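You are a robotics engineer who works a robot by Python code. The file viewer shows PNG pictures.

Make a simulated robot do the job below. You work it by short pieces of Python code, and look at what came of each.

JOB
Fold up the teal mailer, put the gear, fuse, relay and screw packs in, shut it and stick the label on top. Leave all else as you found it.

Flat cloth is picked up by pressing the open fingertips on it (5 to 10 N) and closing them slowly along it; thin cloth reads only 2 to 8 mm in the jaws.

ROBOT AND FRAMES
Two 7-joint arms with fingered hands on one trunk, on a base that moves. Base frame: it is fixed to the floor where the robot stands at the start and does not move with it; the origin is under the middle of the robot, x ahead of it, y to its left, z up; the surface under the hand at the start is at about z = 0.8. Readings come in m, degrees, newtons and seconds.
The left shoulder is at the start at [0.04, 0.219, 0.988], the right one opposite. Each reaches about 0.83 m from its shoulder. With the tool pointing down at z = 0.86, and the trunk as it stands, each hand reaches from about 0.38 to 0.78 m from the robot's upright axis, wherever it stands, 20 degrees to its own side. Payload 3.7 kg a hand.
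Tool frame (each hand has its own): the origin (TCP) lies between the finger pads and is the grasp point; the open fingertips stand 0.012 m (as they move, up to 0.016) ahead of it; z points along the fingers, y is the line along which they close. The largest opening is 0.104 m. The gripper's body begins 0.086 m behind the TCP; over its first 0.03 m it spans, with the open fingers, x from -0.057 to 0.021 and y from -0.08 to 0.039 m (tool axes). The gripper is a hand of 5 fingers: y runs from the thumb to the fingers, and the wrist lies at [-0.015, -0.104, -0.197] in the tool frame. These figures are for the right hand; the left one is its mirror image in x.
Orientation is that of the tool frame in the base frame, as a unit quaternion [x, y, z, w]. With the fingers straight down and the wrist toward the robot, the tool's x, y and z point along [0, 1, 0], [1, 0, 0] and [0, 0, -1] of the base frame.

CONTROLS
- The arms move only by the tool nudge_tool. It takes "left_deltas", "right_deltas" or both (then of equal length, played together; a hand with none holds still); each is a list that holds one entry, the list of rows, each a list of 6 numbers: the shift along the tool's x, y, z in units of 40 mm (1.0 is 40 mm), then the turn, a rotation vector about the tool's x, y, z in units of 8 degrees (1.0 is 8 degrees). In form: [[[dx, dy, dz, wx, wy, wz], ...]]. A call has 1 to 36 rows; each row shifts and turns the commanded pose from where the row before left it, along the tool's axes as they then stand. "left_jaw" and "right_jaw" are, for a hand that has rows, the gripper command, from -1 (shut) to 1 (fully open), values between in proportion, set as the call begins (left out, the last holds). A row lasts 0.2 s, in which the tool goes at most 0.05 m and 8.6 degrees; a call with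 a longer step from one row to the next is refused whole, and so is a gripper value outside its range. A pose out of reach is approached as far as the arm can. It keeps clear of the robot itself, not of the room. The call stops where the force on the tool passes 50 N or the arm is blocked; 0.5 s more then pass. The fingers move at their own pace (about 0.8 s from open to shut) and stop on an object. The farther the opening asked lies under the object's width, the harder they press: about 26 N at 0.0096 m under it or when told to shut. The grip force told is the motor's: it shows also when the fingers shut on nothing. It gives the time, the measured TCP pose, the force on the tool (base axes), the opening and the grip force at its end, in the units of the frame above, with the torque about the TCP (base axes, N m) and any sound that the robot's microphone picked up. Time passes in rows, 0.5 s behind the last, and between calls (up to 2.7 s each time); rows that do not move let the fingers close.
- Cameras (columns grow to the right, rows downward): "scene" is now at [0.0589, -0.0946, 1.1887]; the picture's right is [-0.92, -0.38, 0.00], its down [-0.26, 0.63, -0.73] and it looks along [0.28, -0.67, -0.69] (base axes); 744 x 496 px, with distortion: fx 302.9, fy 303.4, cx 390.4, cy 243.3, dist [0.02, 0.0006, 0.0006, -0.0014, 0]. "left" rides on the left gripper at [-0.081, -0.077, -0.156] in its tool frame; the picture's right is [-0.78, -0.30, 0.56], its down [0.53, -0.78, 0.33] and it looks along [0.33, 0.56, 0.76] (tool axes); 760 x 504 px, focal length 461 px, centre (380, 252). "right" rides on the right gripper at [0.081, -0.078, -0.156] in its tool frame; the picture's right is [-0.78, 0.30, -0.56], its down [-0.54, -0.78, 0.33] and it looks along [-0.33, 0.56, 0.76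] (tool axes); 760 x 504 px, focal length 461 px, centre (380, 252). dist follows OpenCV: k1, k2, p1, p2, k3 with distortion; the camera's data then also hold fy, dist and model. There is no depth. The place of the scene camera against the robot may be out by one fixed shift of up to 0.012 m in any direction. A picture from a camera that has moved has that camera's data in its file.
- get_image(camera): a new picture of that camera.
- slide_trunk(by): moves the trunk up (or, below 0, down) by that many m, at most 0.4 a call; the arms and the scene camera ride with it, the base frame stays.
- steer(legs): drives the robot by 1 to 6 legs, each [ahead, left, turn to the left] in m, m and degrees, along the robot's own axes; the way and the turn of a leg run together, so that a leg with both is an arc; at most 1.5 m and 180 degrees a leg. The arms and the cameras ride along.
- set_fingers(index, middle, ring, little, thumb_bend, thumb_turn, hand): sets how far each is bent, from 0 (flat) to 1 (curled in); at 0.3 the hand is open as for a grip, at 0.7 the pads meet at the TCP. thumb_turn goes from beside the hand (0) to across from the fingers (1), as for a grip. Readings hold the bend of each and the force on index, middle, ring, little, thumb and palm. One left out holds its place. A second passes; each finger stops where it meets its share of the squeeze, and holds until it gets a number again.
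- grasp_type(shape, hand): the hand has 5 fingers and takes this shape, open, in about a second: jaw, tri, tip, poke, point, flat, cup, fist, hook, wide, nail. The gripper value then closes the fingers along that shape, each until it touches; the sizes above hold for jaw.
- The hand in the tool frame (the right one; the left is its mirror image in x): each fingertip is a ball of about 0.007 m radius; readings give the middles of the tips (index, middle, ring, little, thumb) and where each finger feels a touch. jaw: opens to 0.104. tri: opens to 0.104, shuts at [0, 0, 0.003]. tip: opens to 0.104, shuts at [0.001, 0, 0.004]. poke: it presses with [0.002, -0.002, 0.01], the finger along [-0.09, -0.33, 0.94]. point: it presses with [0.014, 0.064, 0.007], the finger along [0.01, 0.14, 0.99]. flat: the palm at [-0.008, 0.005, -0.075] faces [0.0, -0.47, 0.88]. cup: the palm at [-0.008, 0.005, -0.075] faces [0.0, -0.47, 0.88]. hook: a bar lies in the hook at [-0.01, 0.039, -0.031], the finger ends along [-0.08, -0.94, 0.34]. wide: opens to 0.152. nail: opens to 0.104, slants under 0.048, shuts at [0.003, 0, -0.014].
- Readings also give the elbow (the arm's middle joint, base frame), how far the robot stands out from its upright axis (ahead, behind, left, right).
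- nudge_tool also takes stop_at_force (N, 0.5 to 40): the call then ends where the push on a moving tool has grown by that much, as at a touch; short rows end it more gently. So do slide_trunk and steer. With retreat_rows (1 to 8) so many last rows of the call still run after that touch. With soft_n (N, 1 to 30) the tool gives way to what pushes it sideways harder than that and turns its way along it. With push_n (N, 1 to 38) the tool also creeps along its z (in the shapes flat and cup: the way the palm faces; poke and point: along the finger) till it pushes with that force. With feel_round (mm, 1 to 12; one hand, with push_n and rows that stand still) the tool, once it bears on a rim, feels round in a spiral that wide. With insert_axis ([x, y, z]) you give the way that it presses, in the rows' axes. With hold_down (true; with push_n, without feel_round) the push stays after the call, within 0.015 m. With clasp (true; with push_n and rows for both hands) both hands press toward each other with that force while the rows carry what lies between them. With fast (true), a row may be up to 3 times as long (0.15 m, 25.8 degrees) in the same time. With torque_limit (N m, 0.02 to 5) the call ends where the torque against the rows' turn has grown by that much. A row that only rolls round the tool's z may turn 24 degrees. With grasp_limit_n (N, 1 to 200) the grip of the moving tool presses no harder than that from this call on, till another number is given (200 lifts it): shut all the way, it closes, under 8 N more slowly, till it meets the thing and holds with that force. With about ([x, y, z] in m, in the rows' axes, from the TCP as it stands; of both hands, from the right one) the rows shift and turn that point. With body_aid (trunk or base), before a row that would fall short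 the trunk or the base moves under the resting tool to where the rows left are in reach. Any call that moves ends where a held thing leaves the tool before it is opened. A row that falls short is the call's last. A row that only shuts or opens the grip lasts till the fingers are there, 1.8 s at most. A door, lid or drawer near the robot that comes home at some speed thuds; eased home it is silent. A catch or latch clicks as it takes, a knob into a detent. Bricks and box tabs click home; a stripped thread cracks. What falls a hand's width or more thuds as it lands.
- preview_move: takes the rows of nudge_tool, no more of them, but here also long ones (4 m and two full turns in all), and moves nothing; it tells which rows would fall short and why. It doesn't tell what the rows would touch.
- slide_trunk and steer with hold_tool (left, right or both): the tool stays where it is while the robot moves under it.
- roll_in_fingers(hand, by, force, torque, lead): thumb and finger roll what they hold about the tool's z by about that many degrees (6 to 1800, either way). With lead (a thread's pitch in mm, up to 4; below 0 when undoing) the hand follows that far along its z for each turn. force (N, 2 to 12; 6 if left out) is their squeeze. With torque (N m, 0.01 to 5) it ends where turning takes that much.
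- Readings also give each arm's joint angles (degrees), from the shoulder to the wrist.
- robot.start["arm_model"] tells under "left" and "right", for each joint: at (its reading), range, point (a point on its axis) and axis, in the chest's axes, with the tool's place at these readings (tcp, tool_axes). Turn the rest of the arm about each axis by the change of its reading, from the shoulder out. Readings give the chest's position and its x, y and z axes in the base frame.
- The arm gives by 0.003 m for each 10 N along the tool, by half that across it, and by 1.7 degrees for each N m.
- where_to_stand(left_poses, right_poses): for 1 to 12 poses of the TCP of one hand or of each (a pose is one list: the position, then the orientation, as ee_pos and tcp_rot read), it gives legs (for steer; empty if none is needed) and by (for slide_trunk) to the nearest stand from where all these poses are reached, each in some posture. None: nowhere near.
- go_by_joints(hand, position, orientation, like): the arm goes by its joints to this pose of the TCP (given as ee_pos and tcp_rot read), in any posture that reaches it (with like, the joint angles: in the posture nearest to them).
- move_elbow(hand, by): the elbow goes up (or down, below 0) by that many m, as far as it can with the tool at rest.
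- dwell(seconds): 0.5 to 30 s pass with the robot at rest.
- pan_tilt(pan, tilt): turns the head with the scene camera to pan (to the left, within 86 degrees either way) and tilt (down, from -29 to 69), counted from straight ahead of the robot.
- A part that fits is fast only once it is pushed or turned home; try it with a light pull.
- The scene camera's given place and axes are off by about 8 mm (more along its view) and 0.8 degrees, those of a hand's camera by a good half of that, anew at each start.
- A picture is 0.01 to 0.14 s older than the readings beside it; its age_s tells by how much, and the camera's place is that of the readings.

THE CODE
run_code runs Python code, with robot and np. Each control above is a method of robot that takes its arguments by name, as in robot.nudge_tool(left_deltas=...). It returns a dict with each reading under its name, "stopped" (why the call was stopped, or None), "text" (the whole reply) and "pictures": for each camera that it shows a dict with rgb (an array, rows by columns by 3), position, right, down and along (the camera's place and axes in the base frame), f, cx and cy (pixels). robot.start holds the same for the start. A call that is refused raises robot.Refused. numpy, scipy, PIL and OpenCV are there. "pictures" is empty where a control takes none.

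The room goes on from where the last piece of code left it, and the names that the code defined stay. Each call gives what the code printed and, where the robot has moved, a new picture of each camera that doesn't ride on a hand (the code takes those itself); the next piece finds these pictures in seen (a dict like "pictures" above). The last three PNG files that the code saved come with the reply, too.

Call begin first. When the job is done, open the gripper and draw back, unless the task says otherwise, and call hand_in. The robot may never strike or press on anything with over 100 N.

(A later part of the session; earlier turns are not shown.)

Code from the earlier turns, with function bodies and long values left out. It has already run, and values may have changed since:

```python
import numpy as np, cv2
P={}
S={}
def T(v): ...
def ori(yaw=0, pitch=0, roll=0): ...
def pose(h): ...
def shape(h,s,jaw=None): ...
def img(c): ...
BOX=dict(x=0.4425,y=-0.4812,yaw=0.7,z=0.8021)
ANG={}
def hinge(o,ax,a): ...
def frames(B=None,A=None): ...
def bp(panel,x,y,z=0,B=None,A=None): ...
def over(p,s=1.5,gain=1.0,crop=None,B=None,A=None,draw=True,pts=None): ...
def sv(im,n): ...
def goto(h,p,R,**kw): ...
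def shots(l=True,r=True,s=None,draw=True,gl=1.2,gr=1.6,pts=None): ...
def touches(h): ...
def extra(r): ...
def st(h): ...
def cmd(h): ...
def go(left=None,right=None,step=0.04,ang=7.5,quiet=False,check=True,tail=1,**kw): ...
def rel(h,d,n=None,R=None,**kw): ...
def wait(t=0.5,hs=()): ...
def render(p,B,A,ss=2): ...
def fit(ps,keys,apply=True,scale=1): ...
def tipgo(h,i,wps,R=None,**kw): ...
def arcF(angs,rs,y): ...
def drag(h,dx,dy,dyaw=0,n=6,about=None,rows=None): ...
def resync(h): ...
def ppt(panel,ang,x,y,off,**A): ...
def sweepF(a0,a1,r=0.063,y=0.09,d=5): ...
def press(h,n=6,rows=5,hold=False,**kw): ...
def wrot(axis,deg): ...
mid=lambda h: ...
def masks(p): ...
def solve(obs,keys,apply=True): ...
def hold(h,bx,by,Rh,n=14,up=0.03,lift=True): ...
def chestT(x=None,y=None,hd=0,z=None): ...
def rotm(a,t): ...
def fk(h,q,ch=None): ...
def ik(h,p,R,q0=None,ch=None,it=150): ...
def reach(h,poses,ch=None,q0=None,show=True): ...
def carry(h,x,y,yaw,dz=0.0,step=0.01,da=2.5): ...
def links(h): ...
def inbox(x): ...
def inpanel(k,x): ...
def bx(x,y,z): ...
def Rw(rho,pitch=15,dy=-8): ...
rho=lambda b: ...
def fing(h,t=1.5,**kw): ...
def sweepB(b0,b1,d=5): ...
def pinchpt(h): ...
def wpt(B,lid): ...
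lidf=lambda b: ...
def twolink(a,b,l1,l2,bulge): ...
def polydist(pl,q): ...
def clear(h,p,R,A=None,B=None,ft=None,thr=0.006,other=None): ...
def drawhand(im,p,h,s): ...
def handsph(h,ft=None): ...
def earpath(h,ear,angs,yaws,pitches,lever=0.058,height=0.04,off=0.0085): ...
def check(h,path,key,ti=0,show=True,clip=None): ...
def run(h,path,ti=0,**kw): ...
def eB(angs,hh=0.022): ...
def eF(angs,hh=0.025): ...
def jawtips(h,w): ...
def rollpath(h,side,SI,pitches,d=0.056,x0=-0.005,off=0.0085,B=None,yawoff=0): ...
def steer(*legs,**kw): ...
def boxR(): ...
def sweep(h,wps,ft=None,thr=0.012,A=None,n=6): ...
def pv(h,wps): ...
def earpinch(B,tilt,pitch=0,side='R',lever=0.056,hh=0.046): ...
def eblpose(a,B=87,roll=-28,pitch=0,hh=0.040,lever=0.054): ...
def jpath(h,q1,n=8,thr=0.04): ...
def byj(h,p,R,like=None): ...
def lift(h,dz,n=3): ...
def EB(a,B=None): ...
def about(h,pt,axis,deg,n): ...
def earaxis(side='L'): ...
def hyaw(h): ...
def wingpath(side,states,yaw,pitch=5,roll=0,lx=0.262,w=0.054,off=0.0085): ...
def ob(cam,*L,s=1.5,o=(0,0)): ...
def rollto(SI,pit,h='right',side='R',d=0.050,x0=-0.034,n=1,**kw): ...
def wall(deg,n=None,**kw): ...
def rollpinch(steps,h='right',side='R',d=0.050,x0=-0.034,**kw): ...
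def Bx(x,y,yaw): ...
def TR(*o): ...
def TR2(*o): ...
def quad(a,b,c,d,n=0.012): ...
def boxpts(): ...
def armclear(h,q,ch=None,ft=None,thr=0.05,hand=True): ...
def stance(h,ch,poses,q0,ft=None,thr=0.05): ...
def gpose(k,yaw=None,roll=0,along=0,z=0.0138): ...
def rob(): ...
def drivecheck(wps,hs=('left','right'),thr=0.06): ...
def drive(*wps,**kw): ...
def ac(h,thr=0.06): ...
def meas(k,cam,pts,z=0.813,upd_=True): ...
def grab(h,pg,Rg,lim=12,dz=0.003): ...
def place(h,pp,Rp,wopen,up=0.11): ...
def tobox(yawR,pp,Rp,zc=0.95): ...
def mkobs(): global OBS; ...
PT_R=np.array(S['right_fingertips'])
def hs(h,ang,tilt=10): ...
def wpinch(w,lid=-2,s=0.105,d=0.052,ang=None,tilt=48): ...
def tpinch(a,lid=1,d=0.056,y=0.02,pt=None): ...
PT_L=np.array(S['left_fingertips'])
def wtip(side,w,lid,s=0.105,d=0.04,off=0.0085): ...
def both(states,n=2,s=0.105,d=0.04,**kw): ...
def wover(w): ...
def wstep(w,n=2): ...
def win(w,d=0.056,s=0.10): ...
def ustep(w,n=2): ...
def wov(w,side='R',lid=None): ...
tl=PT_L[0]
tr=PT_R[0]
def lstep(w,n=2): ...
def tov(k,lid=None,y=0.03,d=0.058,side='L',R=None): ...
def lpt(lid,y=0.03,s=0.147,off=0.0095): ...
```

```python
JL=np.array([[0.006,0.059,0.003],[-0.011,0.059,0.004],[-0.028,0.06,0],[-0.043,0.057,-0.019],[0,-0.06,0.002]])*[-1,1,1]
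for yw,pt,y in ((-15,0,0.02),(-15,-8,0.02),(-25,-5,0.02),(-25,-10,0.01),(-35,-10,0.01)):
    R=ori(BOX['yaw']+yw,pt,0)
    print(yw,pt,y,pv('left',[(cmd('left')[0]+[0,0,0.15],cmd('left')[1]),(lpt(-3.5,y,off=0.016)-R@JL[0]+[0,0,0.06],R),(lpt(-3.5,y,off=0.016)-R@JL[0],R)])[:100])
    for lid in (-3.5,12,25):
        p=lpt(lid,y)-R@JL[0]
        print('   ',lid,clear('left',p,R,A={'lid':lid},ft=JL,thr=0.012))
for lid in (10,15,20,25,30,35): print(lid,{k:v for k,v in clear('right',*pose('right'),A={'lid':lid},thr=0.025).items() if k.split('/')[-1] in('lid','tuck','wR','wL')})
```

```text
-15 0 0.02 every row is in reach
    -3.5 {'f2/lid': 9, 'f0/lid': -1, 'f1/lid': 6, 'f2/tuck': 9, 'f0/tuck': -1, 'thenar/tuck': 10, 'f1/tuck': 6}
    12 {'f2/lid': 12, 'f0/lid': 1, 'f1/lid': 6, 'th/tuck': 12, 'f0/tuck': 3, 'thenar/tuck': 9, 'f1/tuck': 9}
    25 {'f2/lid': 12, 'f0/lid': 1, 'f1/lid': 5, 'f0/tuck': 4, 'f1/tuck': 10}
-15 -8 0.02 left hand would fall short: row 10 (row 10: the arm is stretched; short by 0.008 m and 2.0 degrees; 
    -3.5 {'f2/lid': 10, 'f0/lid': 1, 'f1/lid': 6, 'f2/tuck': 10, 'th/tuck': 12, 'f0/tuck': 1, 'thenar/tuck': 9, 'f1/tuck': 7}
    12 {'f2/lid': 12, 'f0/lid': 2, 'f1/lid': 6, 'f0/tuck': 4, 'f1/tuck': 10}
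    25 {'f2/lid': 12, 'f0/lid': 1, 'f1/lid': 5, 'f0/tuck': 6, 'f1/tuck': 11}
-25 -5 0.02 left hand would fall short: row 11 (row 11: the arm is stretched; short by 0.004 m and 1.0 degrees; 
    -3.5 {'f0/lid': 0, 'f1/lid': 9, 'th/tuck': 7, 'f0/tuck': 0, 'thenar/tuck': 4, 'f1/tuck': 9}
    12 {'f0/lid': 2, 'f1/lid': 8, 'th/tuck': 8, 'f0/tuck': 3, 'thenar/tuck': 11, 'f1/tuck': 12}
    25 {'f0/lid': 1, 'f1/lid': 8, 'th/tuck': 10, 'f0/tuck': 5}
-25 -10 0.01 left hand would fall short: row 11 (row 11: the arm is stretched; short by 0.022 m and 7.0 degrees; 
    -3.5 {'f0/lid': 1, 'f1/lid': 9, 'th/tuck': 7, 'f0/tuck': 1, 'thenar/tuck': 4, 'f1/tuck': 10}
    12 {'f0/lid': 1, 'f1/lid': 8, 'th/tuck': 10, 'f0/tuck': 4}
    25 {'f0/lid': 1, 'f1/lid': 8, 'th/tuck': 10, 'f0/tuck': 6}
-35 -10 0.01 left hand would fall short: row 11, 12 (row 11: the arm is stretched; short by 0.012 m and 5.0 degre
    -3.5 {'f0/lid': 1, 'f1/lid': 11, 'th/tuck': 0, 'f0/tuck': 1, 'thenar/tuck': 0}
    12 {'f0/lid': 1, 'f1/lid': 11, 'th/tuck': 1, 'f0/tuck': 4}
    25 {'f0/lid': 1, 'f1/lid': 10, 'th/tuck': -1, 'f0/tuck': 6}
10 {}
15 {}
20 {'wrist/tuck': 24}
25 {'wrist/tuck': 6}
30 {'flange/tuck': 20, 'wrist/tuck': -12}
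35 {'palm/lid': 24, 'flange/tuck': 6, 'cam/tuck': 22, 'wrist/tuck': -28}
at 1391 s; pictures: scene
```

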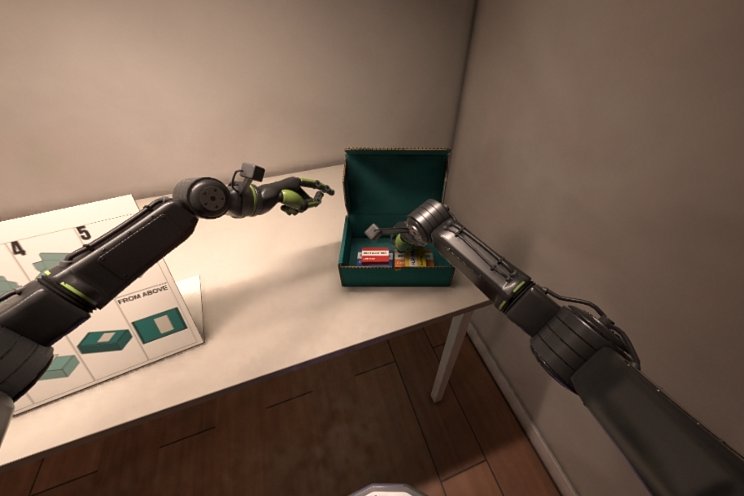

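```python
for w in (90,110,123): lstep(w)
wait(2.5)
for w in (108,98,88,62): lstep(w)
ANG['wL']=94
shots(l=True,r=False,s=None)
```

```text
90 F [-0.1  0.   0.6] [0.2, 0.0, 0.0, 0.0, 0.0, 0.0] R 10.2 [] None
110 F [ 0.3 -0.2  0. ] [1.2, 0.0, 0.1, 0.0, 0.0, 0.0] R 9.8 [array([0.045 , 0.0962, 0.1688])] None
123 F [-1.6  1.2 -0.4] [1.7, 0.0, 0.0, 0.0, 0.0, 0.1] R 9.9 [array([0.0505, 0.0819, 0.1681])] None
108 F [ 0.5  1.6 -0.5] [0.6, 0.0, 0.0, 0.1, 0.0, 0.0] R 10.0 [array([0.0452, 0.0966, 0.171 ])] None
98 F [ 0.6 -0.2  0.3] [0.4, 0.1, 0.0, 0.0, 0.0, 0.1] R 9.9 [array([0.045 , 0.1061, 0.1701])] None
88 F [ 0.6 -0.3  0.4] [0.0, 0.1, 0.0, 0.1, 0.0, 0.0] R 9.9 [] None
62 F [-0.9 -0.5 -0.1] [0.0, 0.1, 0.0, 0.0, 0.0, 0.0] R 9.8 [] None
at 1399 s; pictures: scene, l.png
```

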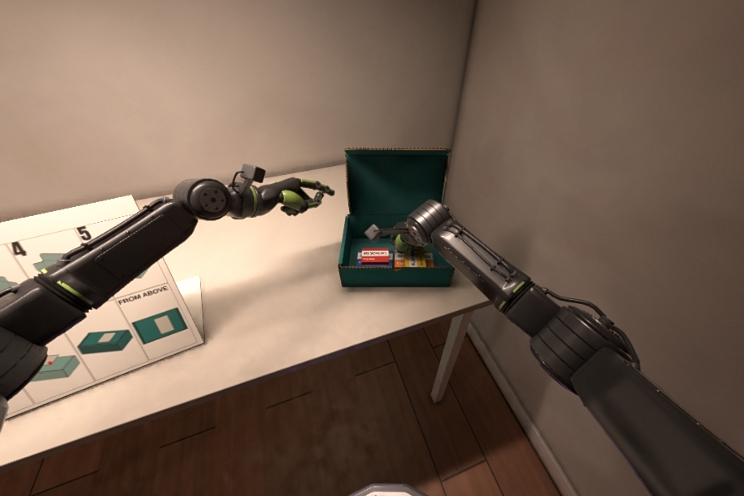

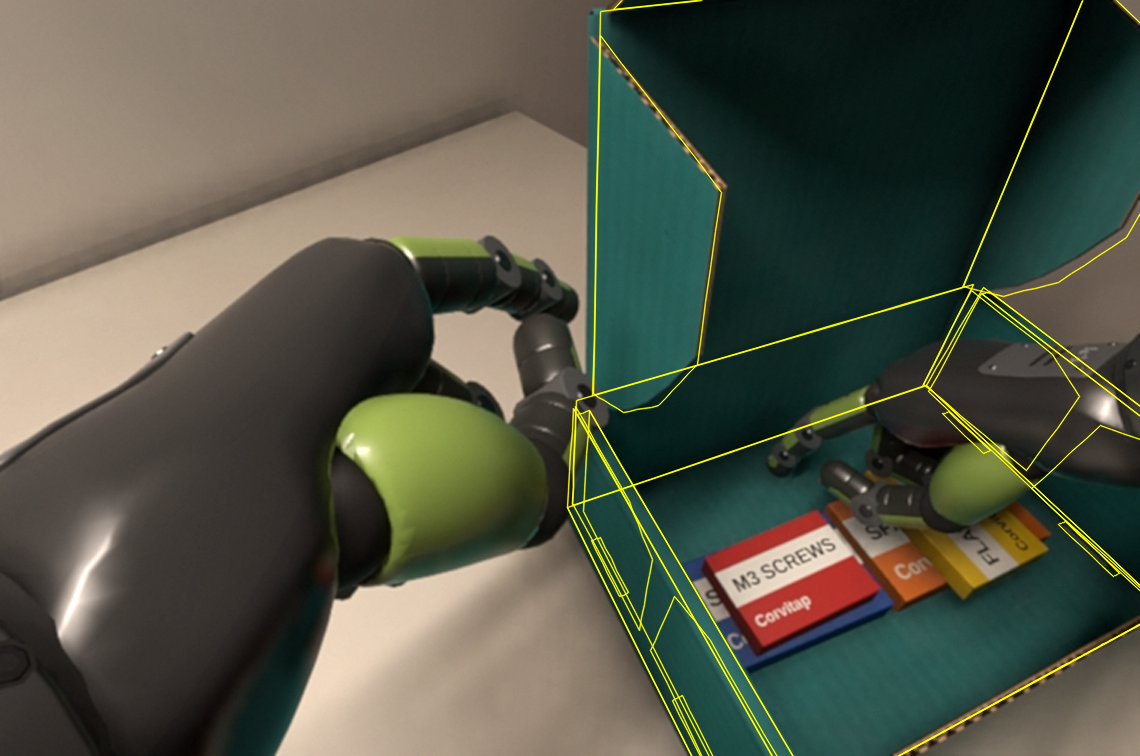

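```python
ANG['wL']=95;mkobs()
RJ=ori(BOX['yaw']-12,0,0)
go(left=[(cmd('left')[0]+boxR()@np.array([-0.02,0.02,0.14]),ori(BOX['yaw']-12,5,-20))]);ac('left',0.08)
shape('left','jaw',1)
print(np.array(S['left_fingertips']))
JL=np.array(S['left_fingertips'])
pj=lpt(-3.5,0.015,off=0.018)-RJ@JL[0]
wp=[(pj+boxR()@np.array([-0.01,0.10,0.07]),RJ),(pj+[0,0,0.065],RJ)]
print(sweep('left',wp,thr=0.02),pv('left',wp))
go(left=wp);print(S['right_finger forces'])
shots(l=True,r=False,s=(280,540,60,320))
```

```text
L p[ 0.4614 -0.3624  1.093 ] err[-3.1  2.5 -0.6] z[-0.1  -0.34 -0.93] y[ 0.87 -0.49  0.09] F[ 0.2 -0.8 -0.4] w0.0 ff[0.0, 0.1, 0.1, 0.0, 0.0, 0.1] el[ 0.23 -0.01  1.16] q[83, 46, -62, 88, 79, -66, 35]
   arm left {'hand/box': 61}
[[-0.0066  0.0581  0.0028]
 [ 0.0111  0.0596  0.0039]
 [ 0.0281  0.0593  0.0001]
 [ 0.0434  0.0563 -0.0181]
 [ 0.0002 -0.0583  0.0022]]
{} every row is in reach
L p[ 0.5025 -0.5393  1.0941] err[-1.9 -1.6  1.3] z[-0.   -0.01 -1.  ] y[ 0.85 -0.52  0.  ] F[ 0.4 -1.  -0.4] w0.1038 ff[0.1, 0.0, 0.0, 0.0, 0.0, 0.0] el[ 0.24 -0.25  1.22] q[97, 2, -73, 38, 66, -71, 24]
[9.3, 0.0, 0.0, 0.0, 0.1, 0.0]
at 1404 s; pictures: scene, l.png, s.png
```

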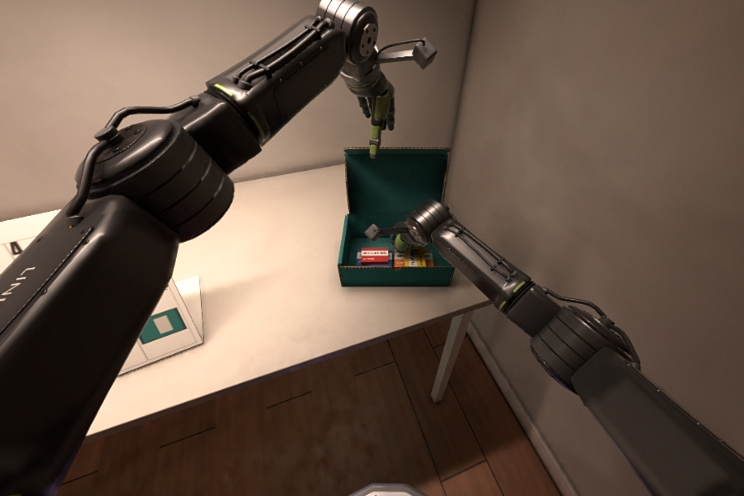

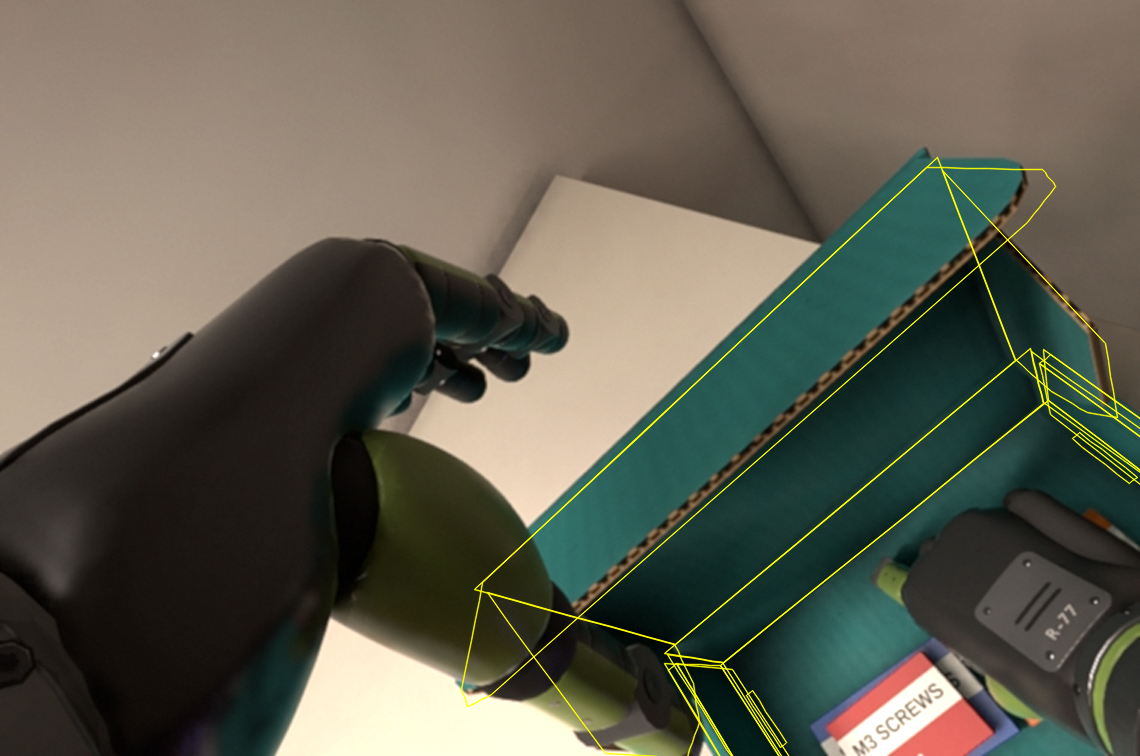

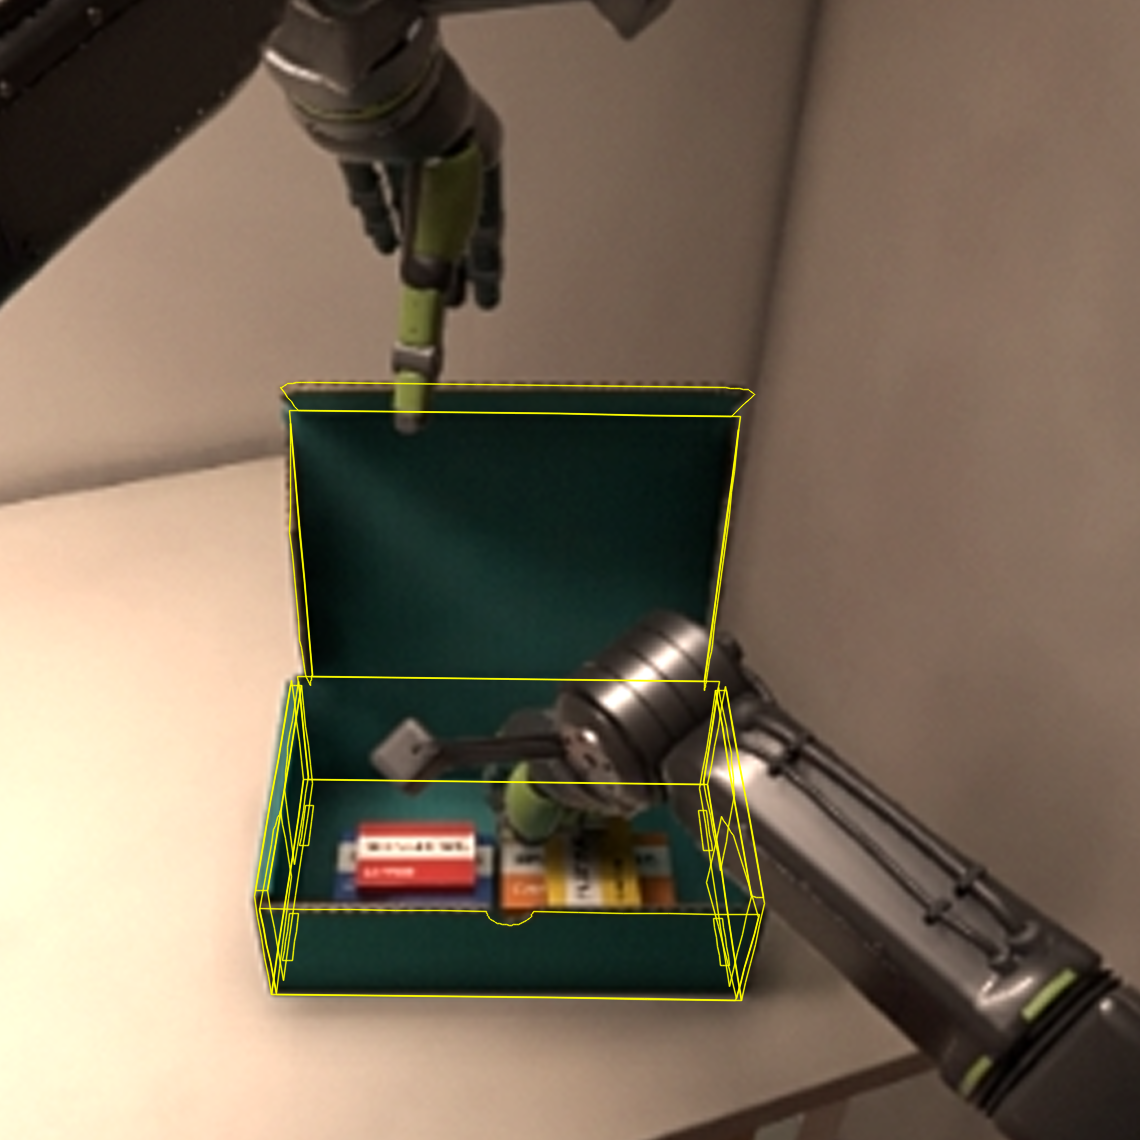

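```python
def lidp(lid,y=0.015,s=0.145,off=0.0095,R=None):
    R=RJ if R is None else R
    return lpt(lid,y,s,off)-R@JL[0],R
def rep(h):
    p,R=pose(h);tt=[(i,np.round(inbox(p+R@np.array(x)),4)) for i,x in enumerate(S.get(h+'_touch') or []) if isinstance(x,(list,tuple,np.ndarray)) and len(x)==3]
    print('  ',h[0],'tip',np.round(inbox(p+R@np.array(S[h+'_fingertips'][0])),4),'F',np.round(boxR().T@T(S[h+'_wrist_force']),1),S[h+'_finger forces'],tt)
def lidstep(lid,n=2,**kw):
    r=go(left=[lidp(lid,**kw)+(n,)],quiet=True);print(lid,r['stopped']);rep('left');ANG['lid']=lid
go(left=[lidp(-3.5,off=0.022)+(4,)],quiet=True);rep('left')
for a in (-3,2,7,12,17,22): lidstep(a)
rep('right')
shots(l=True,r=True,s=(280,540,80,320))
```

```text
l tip [0.1223 0.0143 0.2203] F [-0.4  0.3 -0.5] [0.0, 0.0, 0.0, 0.0, 0.0, 0.0] []
-3 None
   l tip [0.1104 0.0157 0.221 ] F [ 0.2 -0.2  0.9] [0.6, 0.0, 0.0, 0.0, 0.1, 0.0] [(0, array([0.0966, 0.0161, 0.2364]))]
2 None
   l tip [0.0986 0.0172 0.2234] F [ 0.3 -0.  -0.6] [0.7, 0.0, 0.0, 0.1, 0.0, 0.1] [(0, array([0.0848, 0.0177, 0.237 ]))]
7 None
   l tip [0.0863 0.0168 0.224 ] F [ 0.7 -0.5  0. ] [1.1, 0.1, 0.0, 0.0, 0.1, 0.0] [(0, array([0.0747, 0.0179, 0.2372]))]
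12 None
   l tip [0.0734 0.0164 0.2223] F [ 1.7 -0.7 -0.3] [1.2, 0.0, 0.0, 0.0, 0.0, 0.0] [(0, array([0.0622, 0.0168, 0.2347]))]
17 None
   l tip [0.0604 0.016  0.2204] F [ 1.1 -0.9  0.8] [1.5, 0.1, 0.0, 0.0, 0.0, 0.1] [(0, array([0.0489, 0.0164, 0.2325]))]
22 None
   l tip [0.0473 0.0152 0.2179] F [2.1 0.6 1.1] [1.3, 0.0, 0.0, 0.0, 0.0, 0.0] [(0, array([0.0358, 0.0145, 0.2311]))]
   r tip [0.0567 0.0034 0.0071] F [-1.3  0.7 10.7] [10.1, 0.1, 0.0, 0.0, 0.0, 0.0] [(0, array([0.0616, 0.0056, 0.0015]))]
at 1411 s; pictures: scene, l.png, r.png, s.png
```

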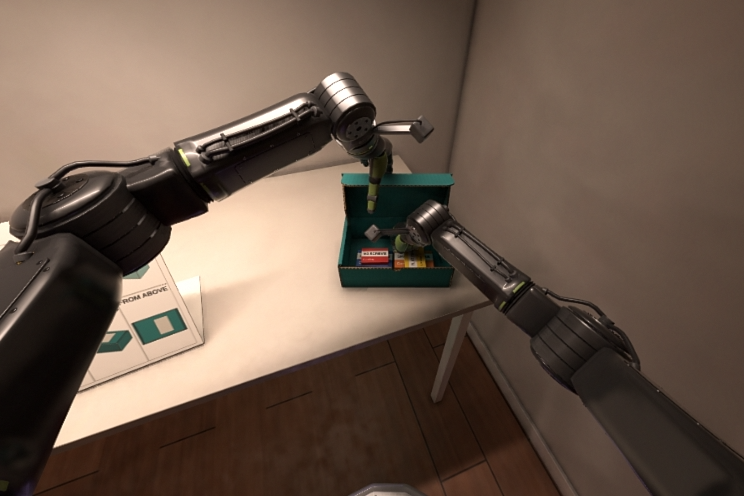

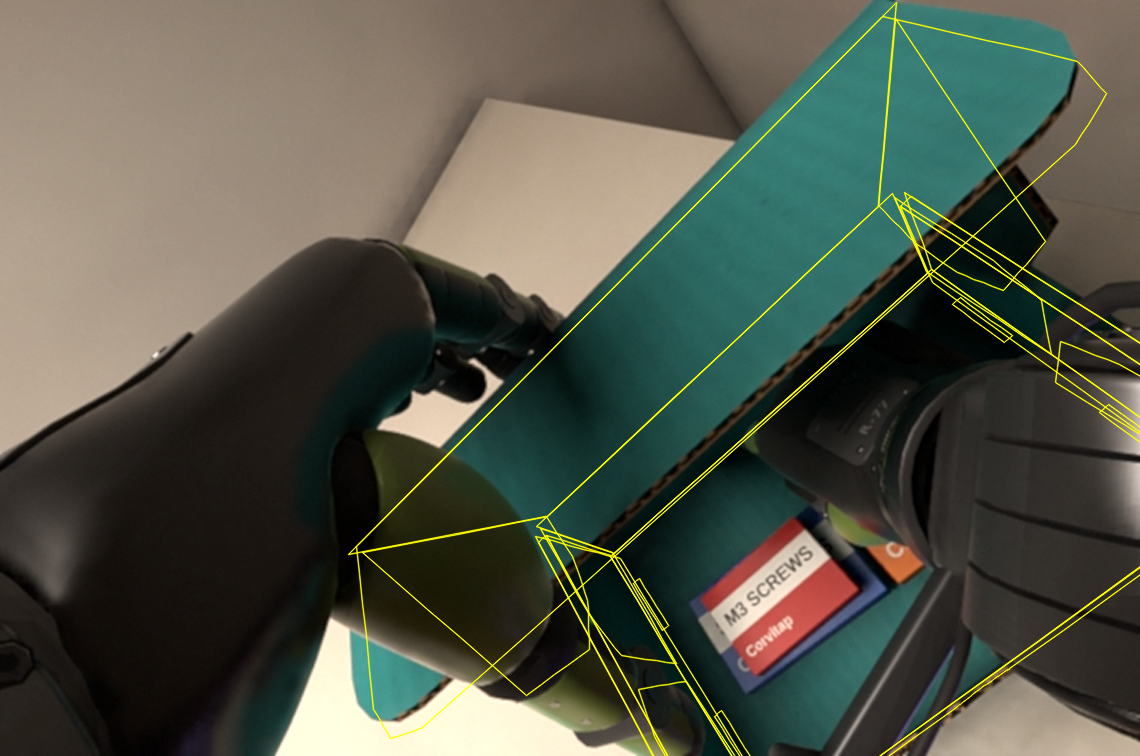

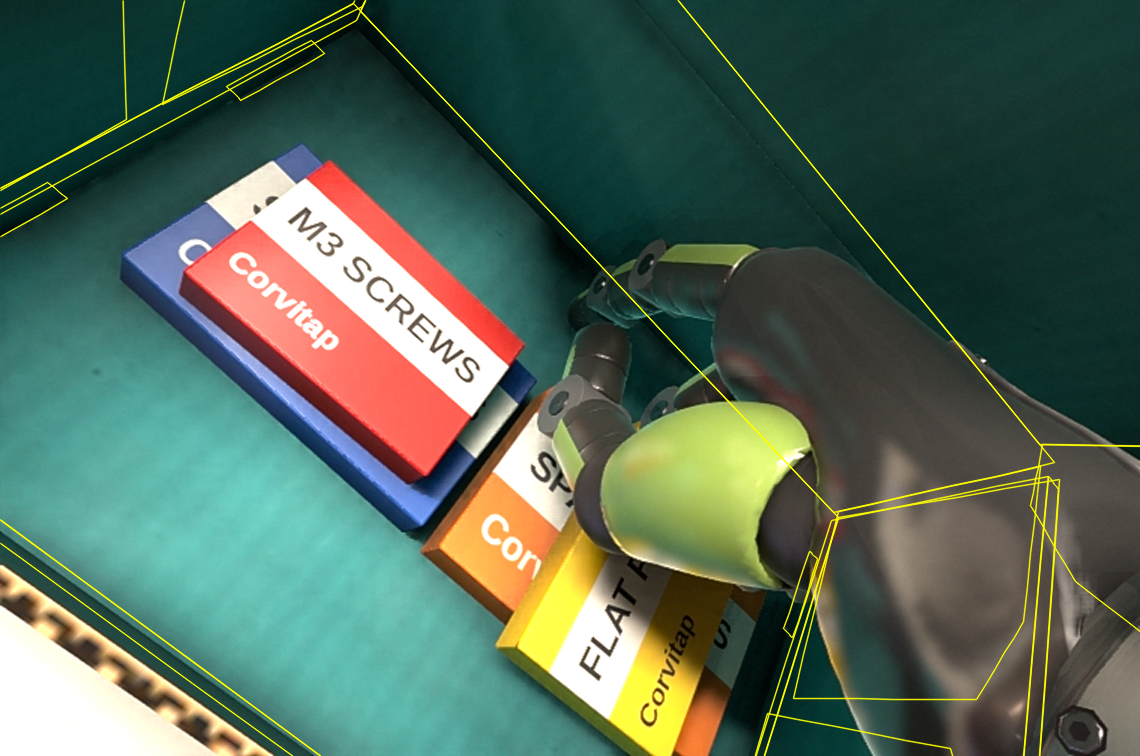

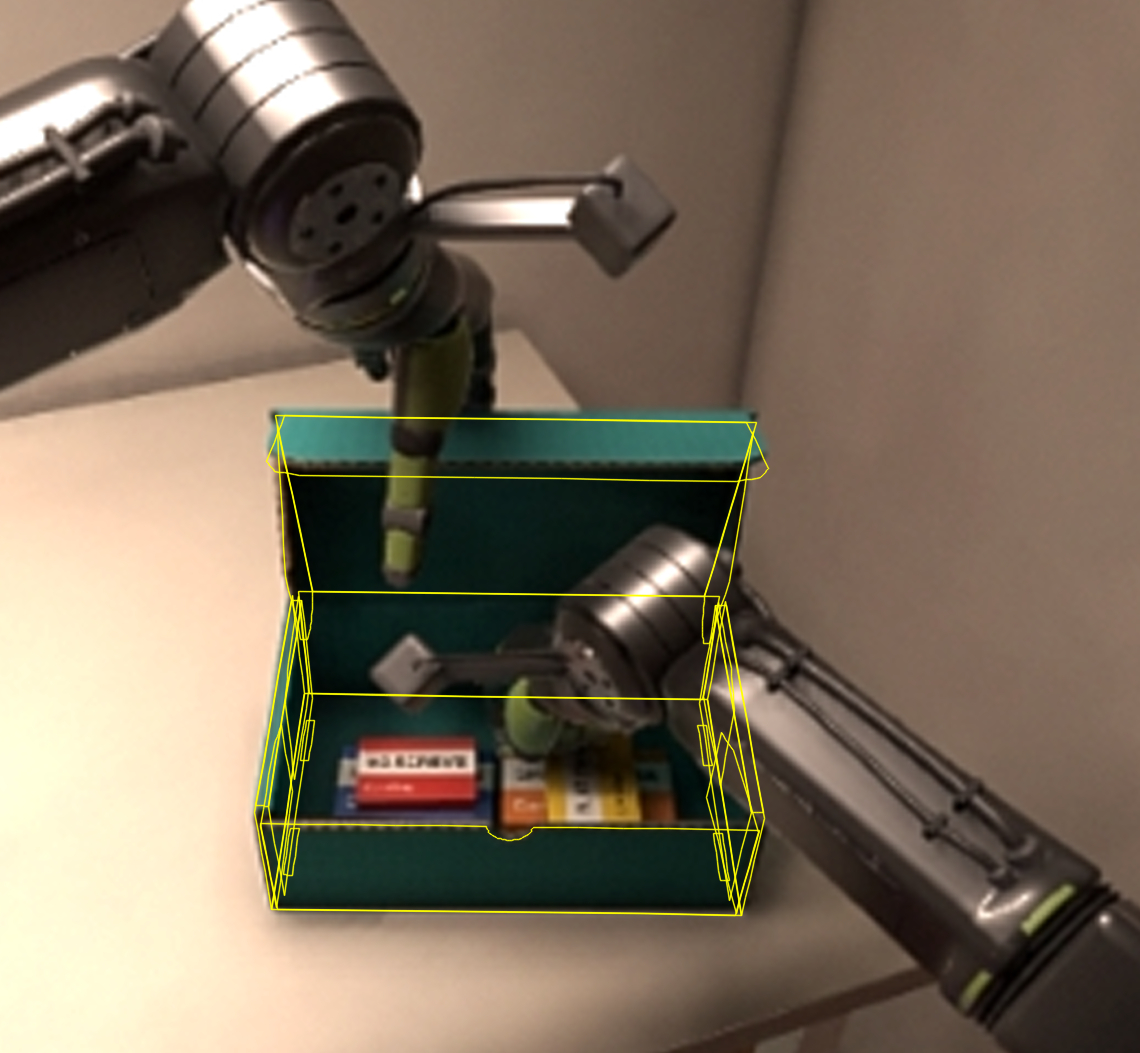

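```python
ANG['B']=90.5;ANG['lid']=15.5;ANG['tuck']=53
Rp=pose('right')[1];resync('right')
wpr=[(bx(0.05,0.003,0.03)-Rp@tr,Rp,2),(bx(0.02,-0.003,0.055)-Rp@tr,Rp,2),(bx(-0.035,-0.015,0.10)-Rp@tr,Rp,3),(bx(-0.12,-0.05,0.125)-Rp@tr,Rp,3)]
print(sweep('right',wpr,thr=0.025),pv('right',wpr))
sv(over(P['l'],gain=1.2),'l.png');sv(over(P['r'],gain=1.6),'r.png')
```

```text
{'f0/base': (3, 0), 'f0/B': (16, 0), 'table:f0': (5, 0), 'wrist/tuck': (23, 0), 'f0/lid': (23, 0), 'OTHER:cam/th': (11, 0), 'palm/wR': (18, 2), 'f3/wR': (19, 2)} every row is in reach
at 1411 s; pictures: scene, l.png, r.png
```

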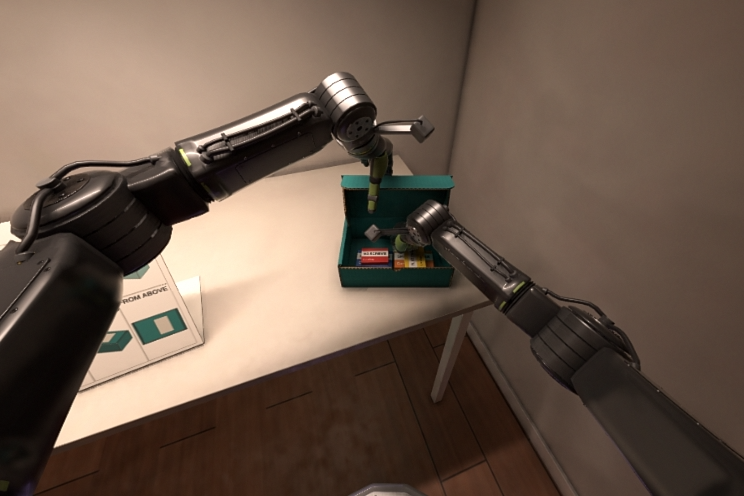

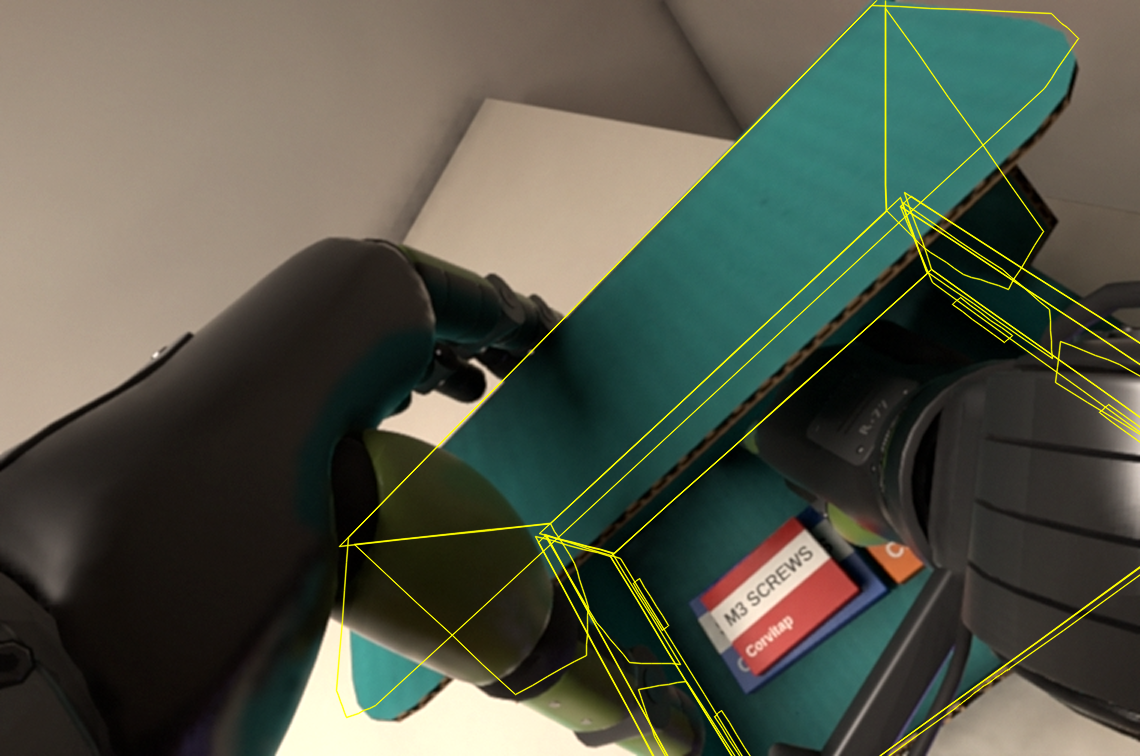

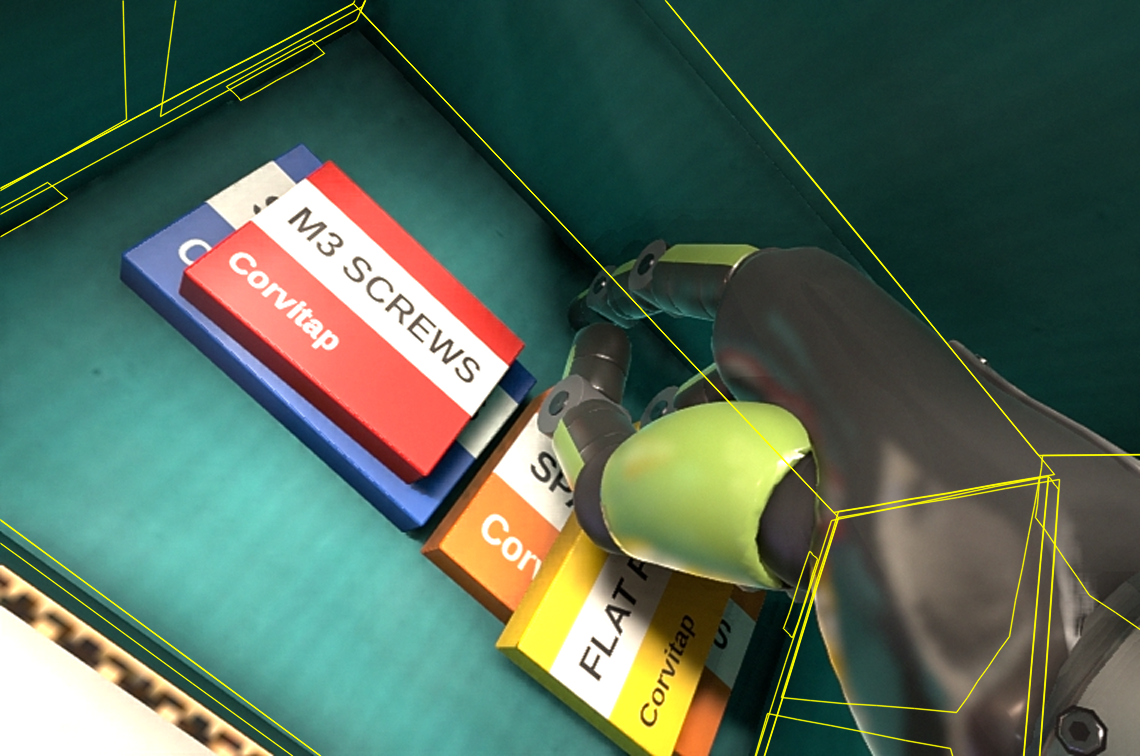

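```python
ANG['tuck']=57
wpr=[(bx(0.046,0.0,0.028)-Rp@tr,Rp,2),(bx(0.015,-0.005,0.055)-Rp@tr,Rp,2),(bx(-0.035,-0.015,0.10)-Rp@tr,Rp,3),(bx(-0.12,-0.05,0.125)-Rp@tr,Rp,3)]
go(right=wpr);rep('left')
shots(l=True,r=True,s=(280,540,80,320))
```

```text
R p[ 0.2377 -0.5566  0.9269] err[-0.6  5.  -2.8] z[-0.07  0.01 -1.  ] y[ 0.99 -0.12 -0.07] F[-0.5 -0.6 -0.1] w0.0963 ff[0.0, 0.1, 0.0, 0.1, 0.1, 0.0] el[-0.03 -0.75  0.99] q[47, 26, -48, 119, 33, -101, 47]
   l tip [0.0427 0.0158 0.2157] F [ 1.  -0.5  0.3] [1.0, 0.0, 0.0, 0.0, 0.0, 0.0] [(0, array([0.0369, 0.0162, 0.2142]))]
at 1415 s; pictures: scene, l.png, r.png, s.png
```

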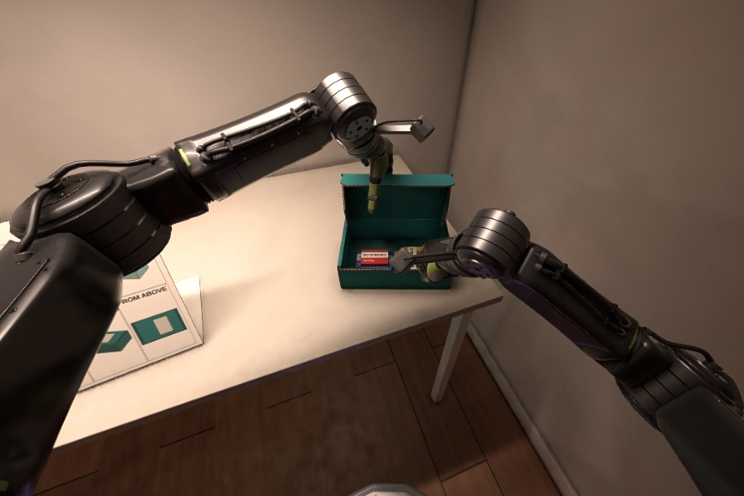

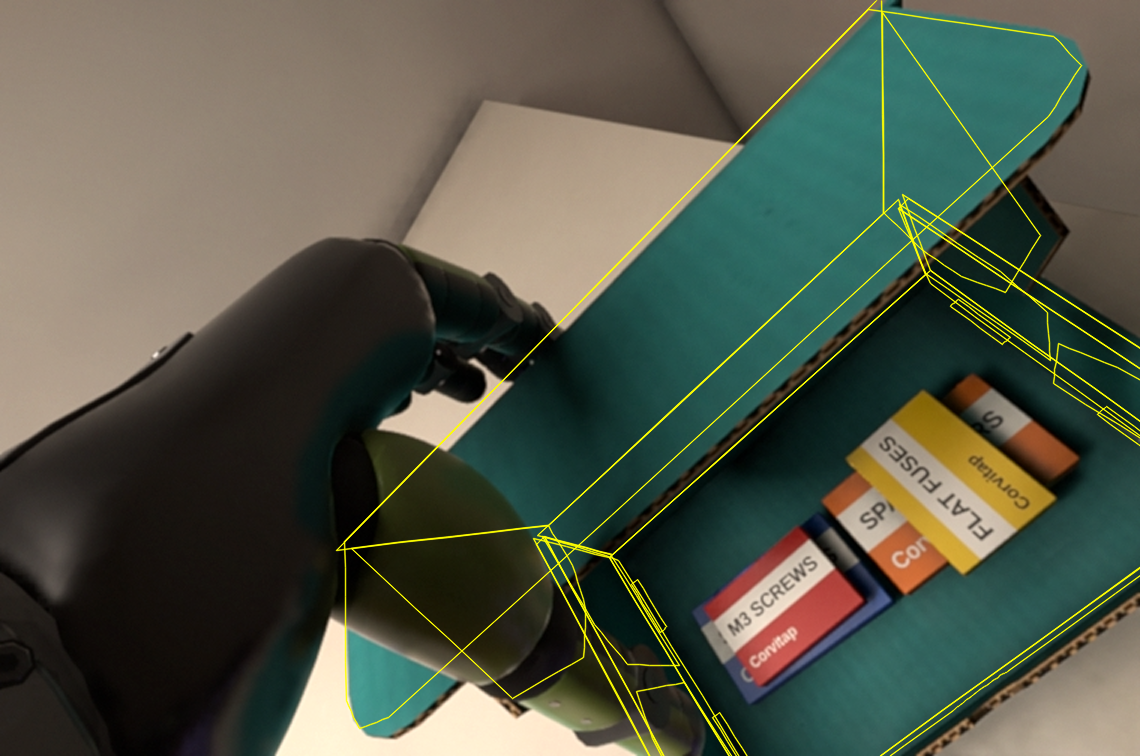

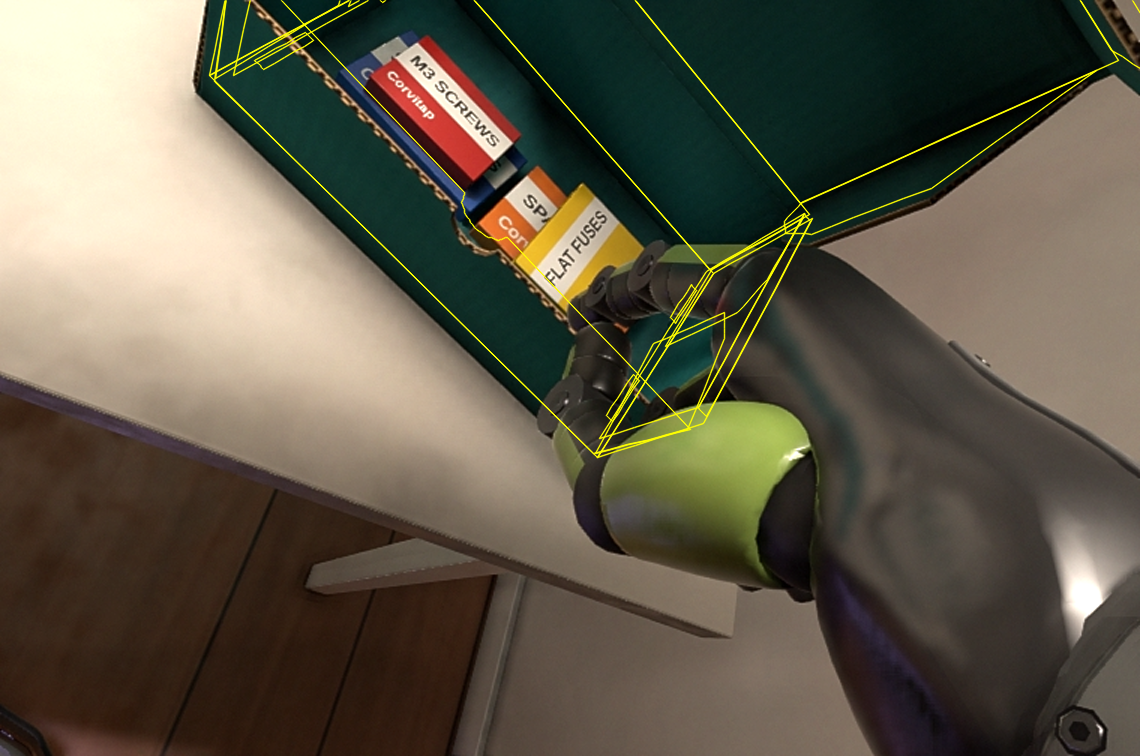

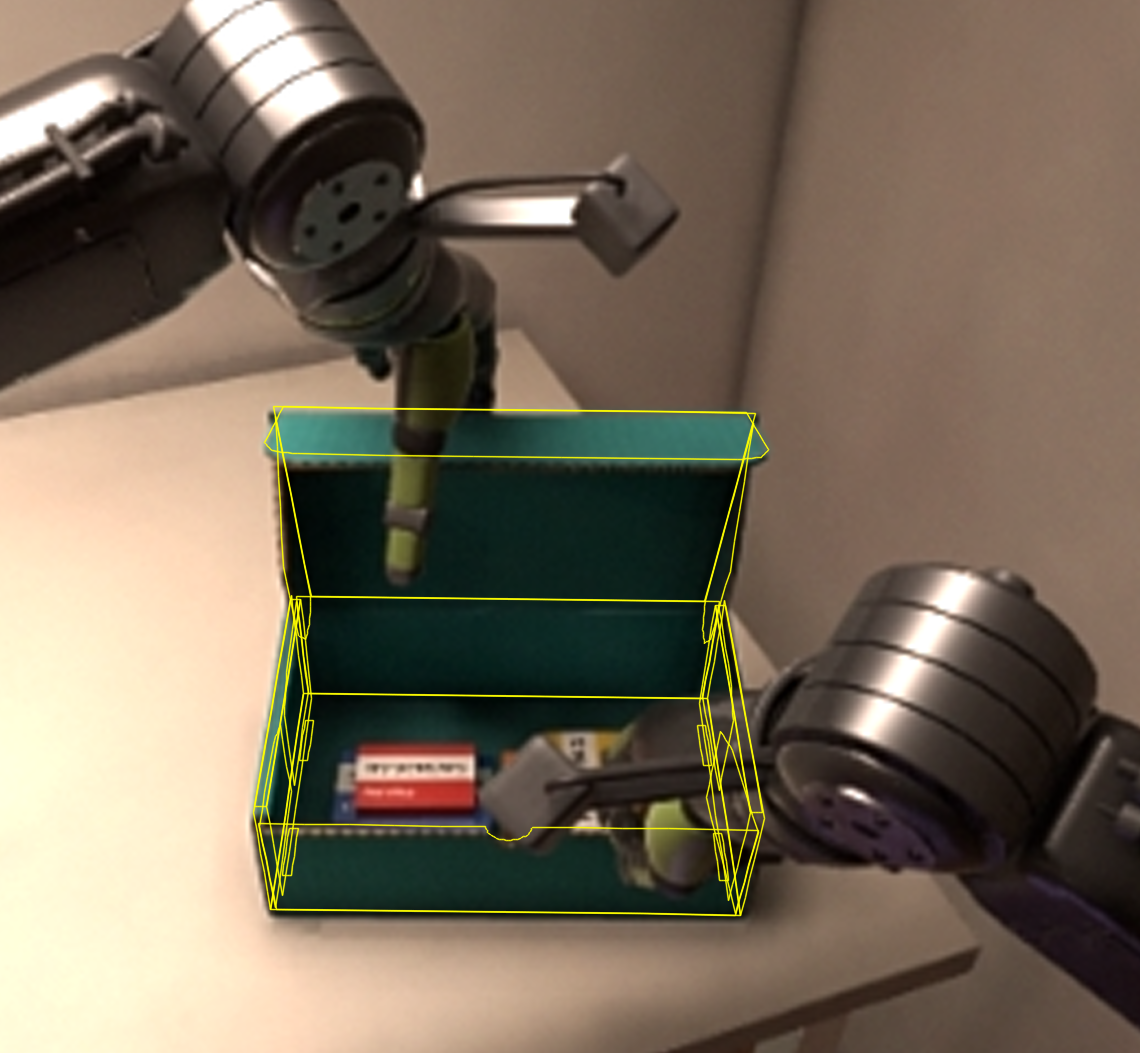

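```python
d=boxR()@np.array([-0.005,0.0,0]);BOX['x']+=d[0];BOX['y']+=d[1]
RB=ori(BOX['yaw']+25,25,0)
wpr=[(bx(-0.135,-0.02,0.09)-RB@tr,RB),(bx(-0.105,0.0,0.042)-RB@tr,RB,4)]
print(sweep('right',wpr,thr=0.02),pv('right',wpr))
go(right=wpr);rep('right')
for x in (-0.099,-0.095,-0.092):
    go(right=[(bx(x,0.0,0.042)-RB@tr,RB,1)],quiet=True);rep('right')
    if S['right_finger forces'][0]>0.25: break
shots(l=True,r=True,s=None)
```

```text
{'f0/F': (12, 1)} every row is in reach
R p[ 0.2689 -0.5277  0.813 ] err[-3.7  3.3 -4.9] z[ 0.39  0.04 -0.92] y[0.92 0.09 0.39] F[ 0.3 -0.4  0.2] w0.0963 ff[0.0, 0.0, 0.1, 0.1, 0.1, 0.1] el[-0.13 -0.74  0.93] q[25, 32, -57, 114, -2, -52, 48]
   r tip [-0.1088  0.0023  0.0351] F [ 0.4 -0.3  0.2] [0.0, 0.0, 0.1, 0.1, 0.1, 0.1] []
   r tip [-0.1039  0.0011  0.0347] F [-2.1 -0.9  1. ] [2.0, 0.0, 0.0, 0.0, 0.0, 0.1] [(0, array([-0.0947,  0.0013,  0.0324]))]
at 1418 s; pictures: scene, l.png, r.png
```

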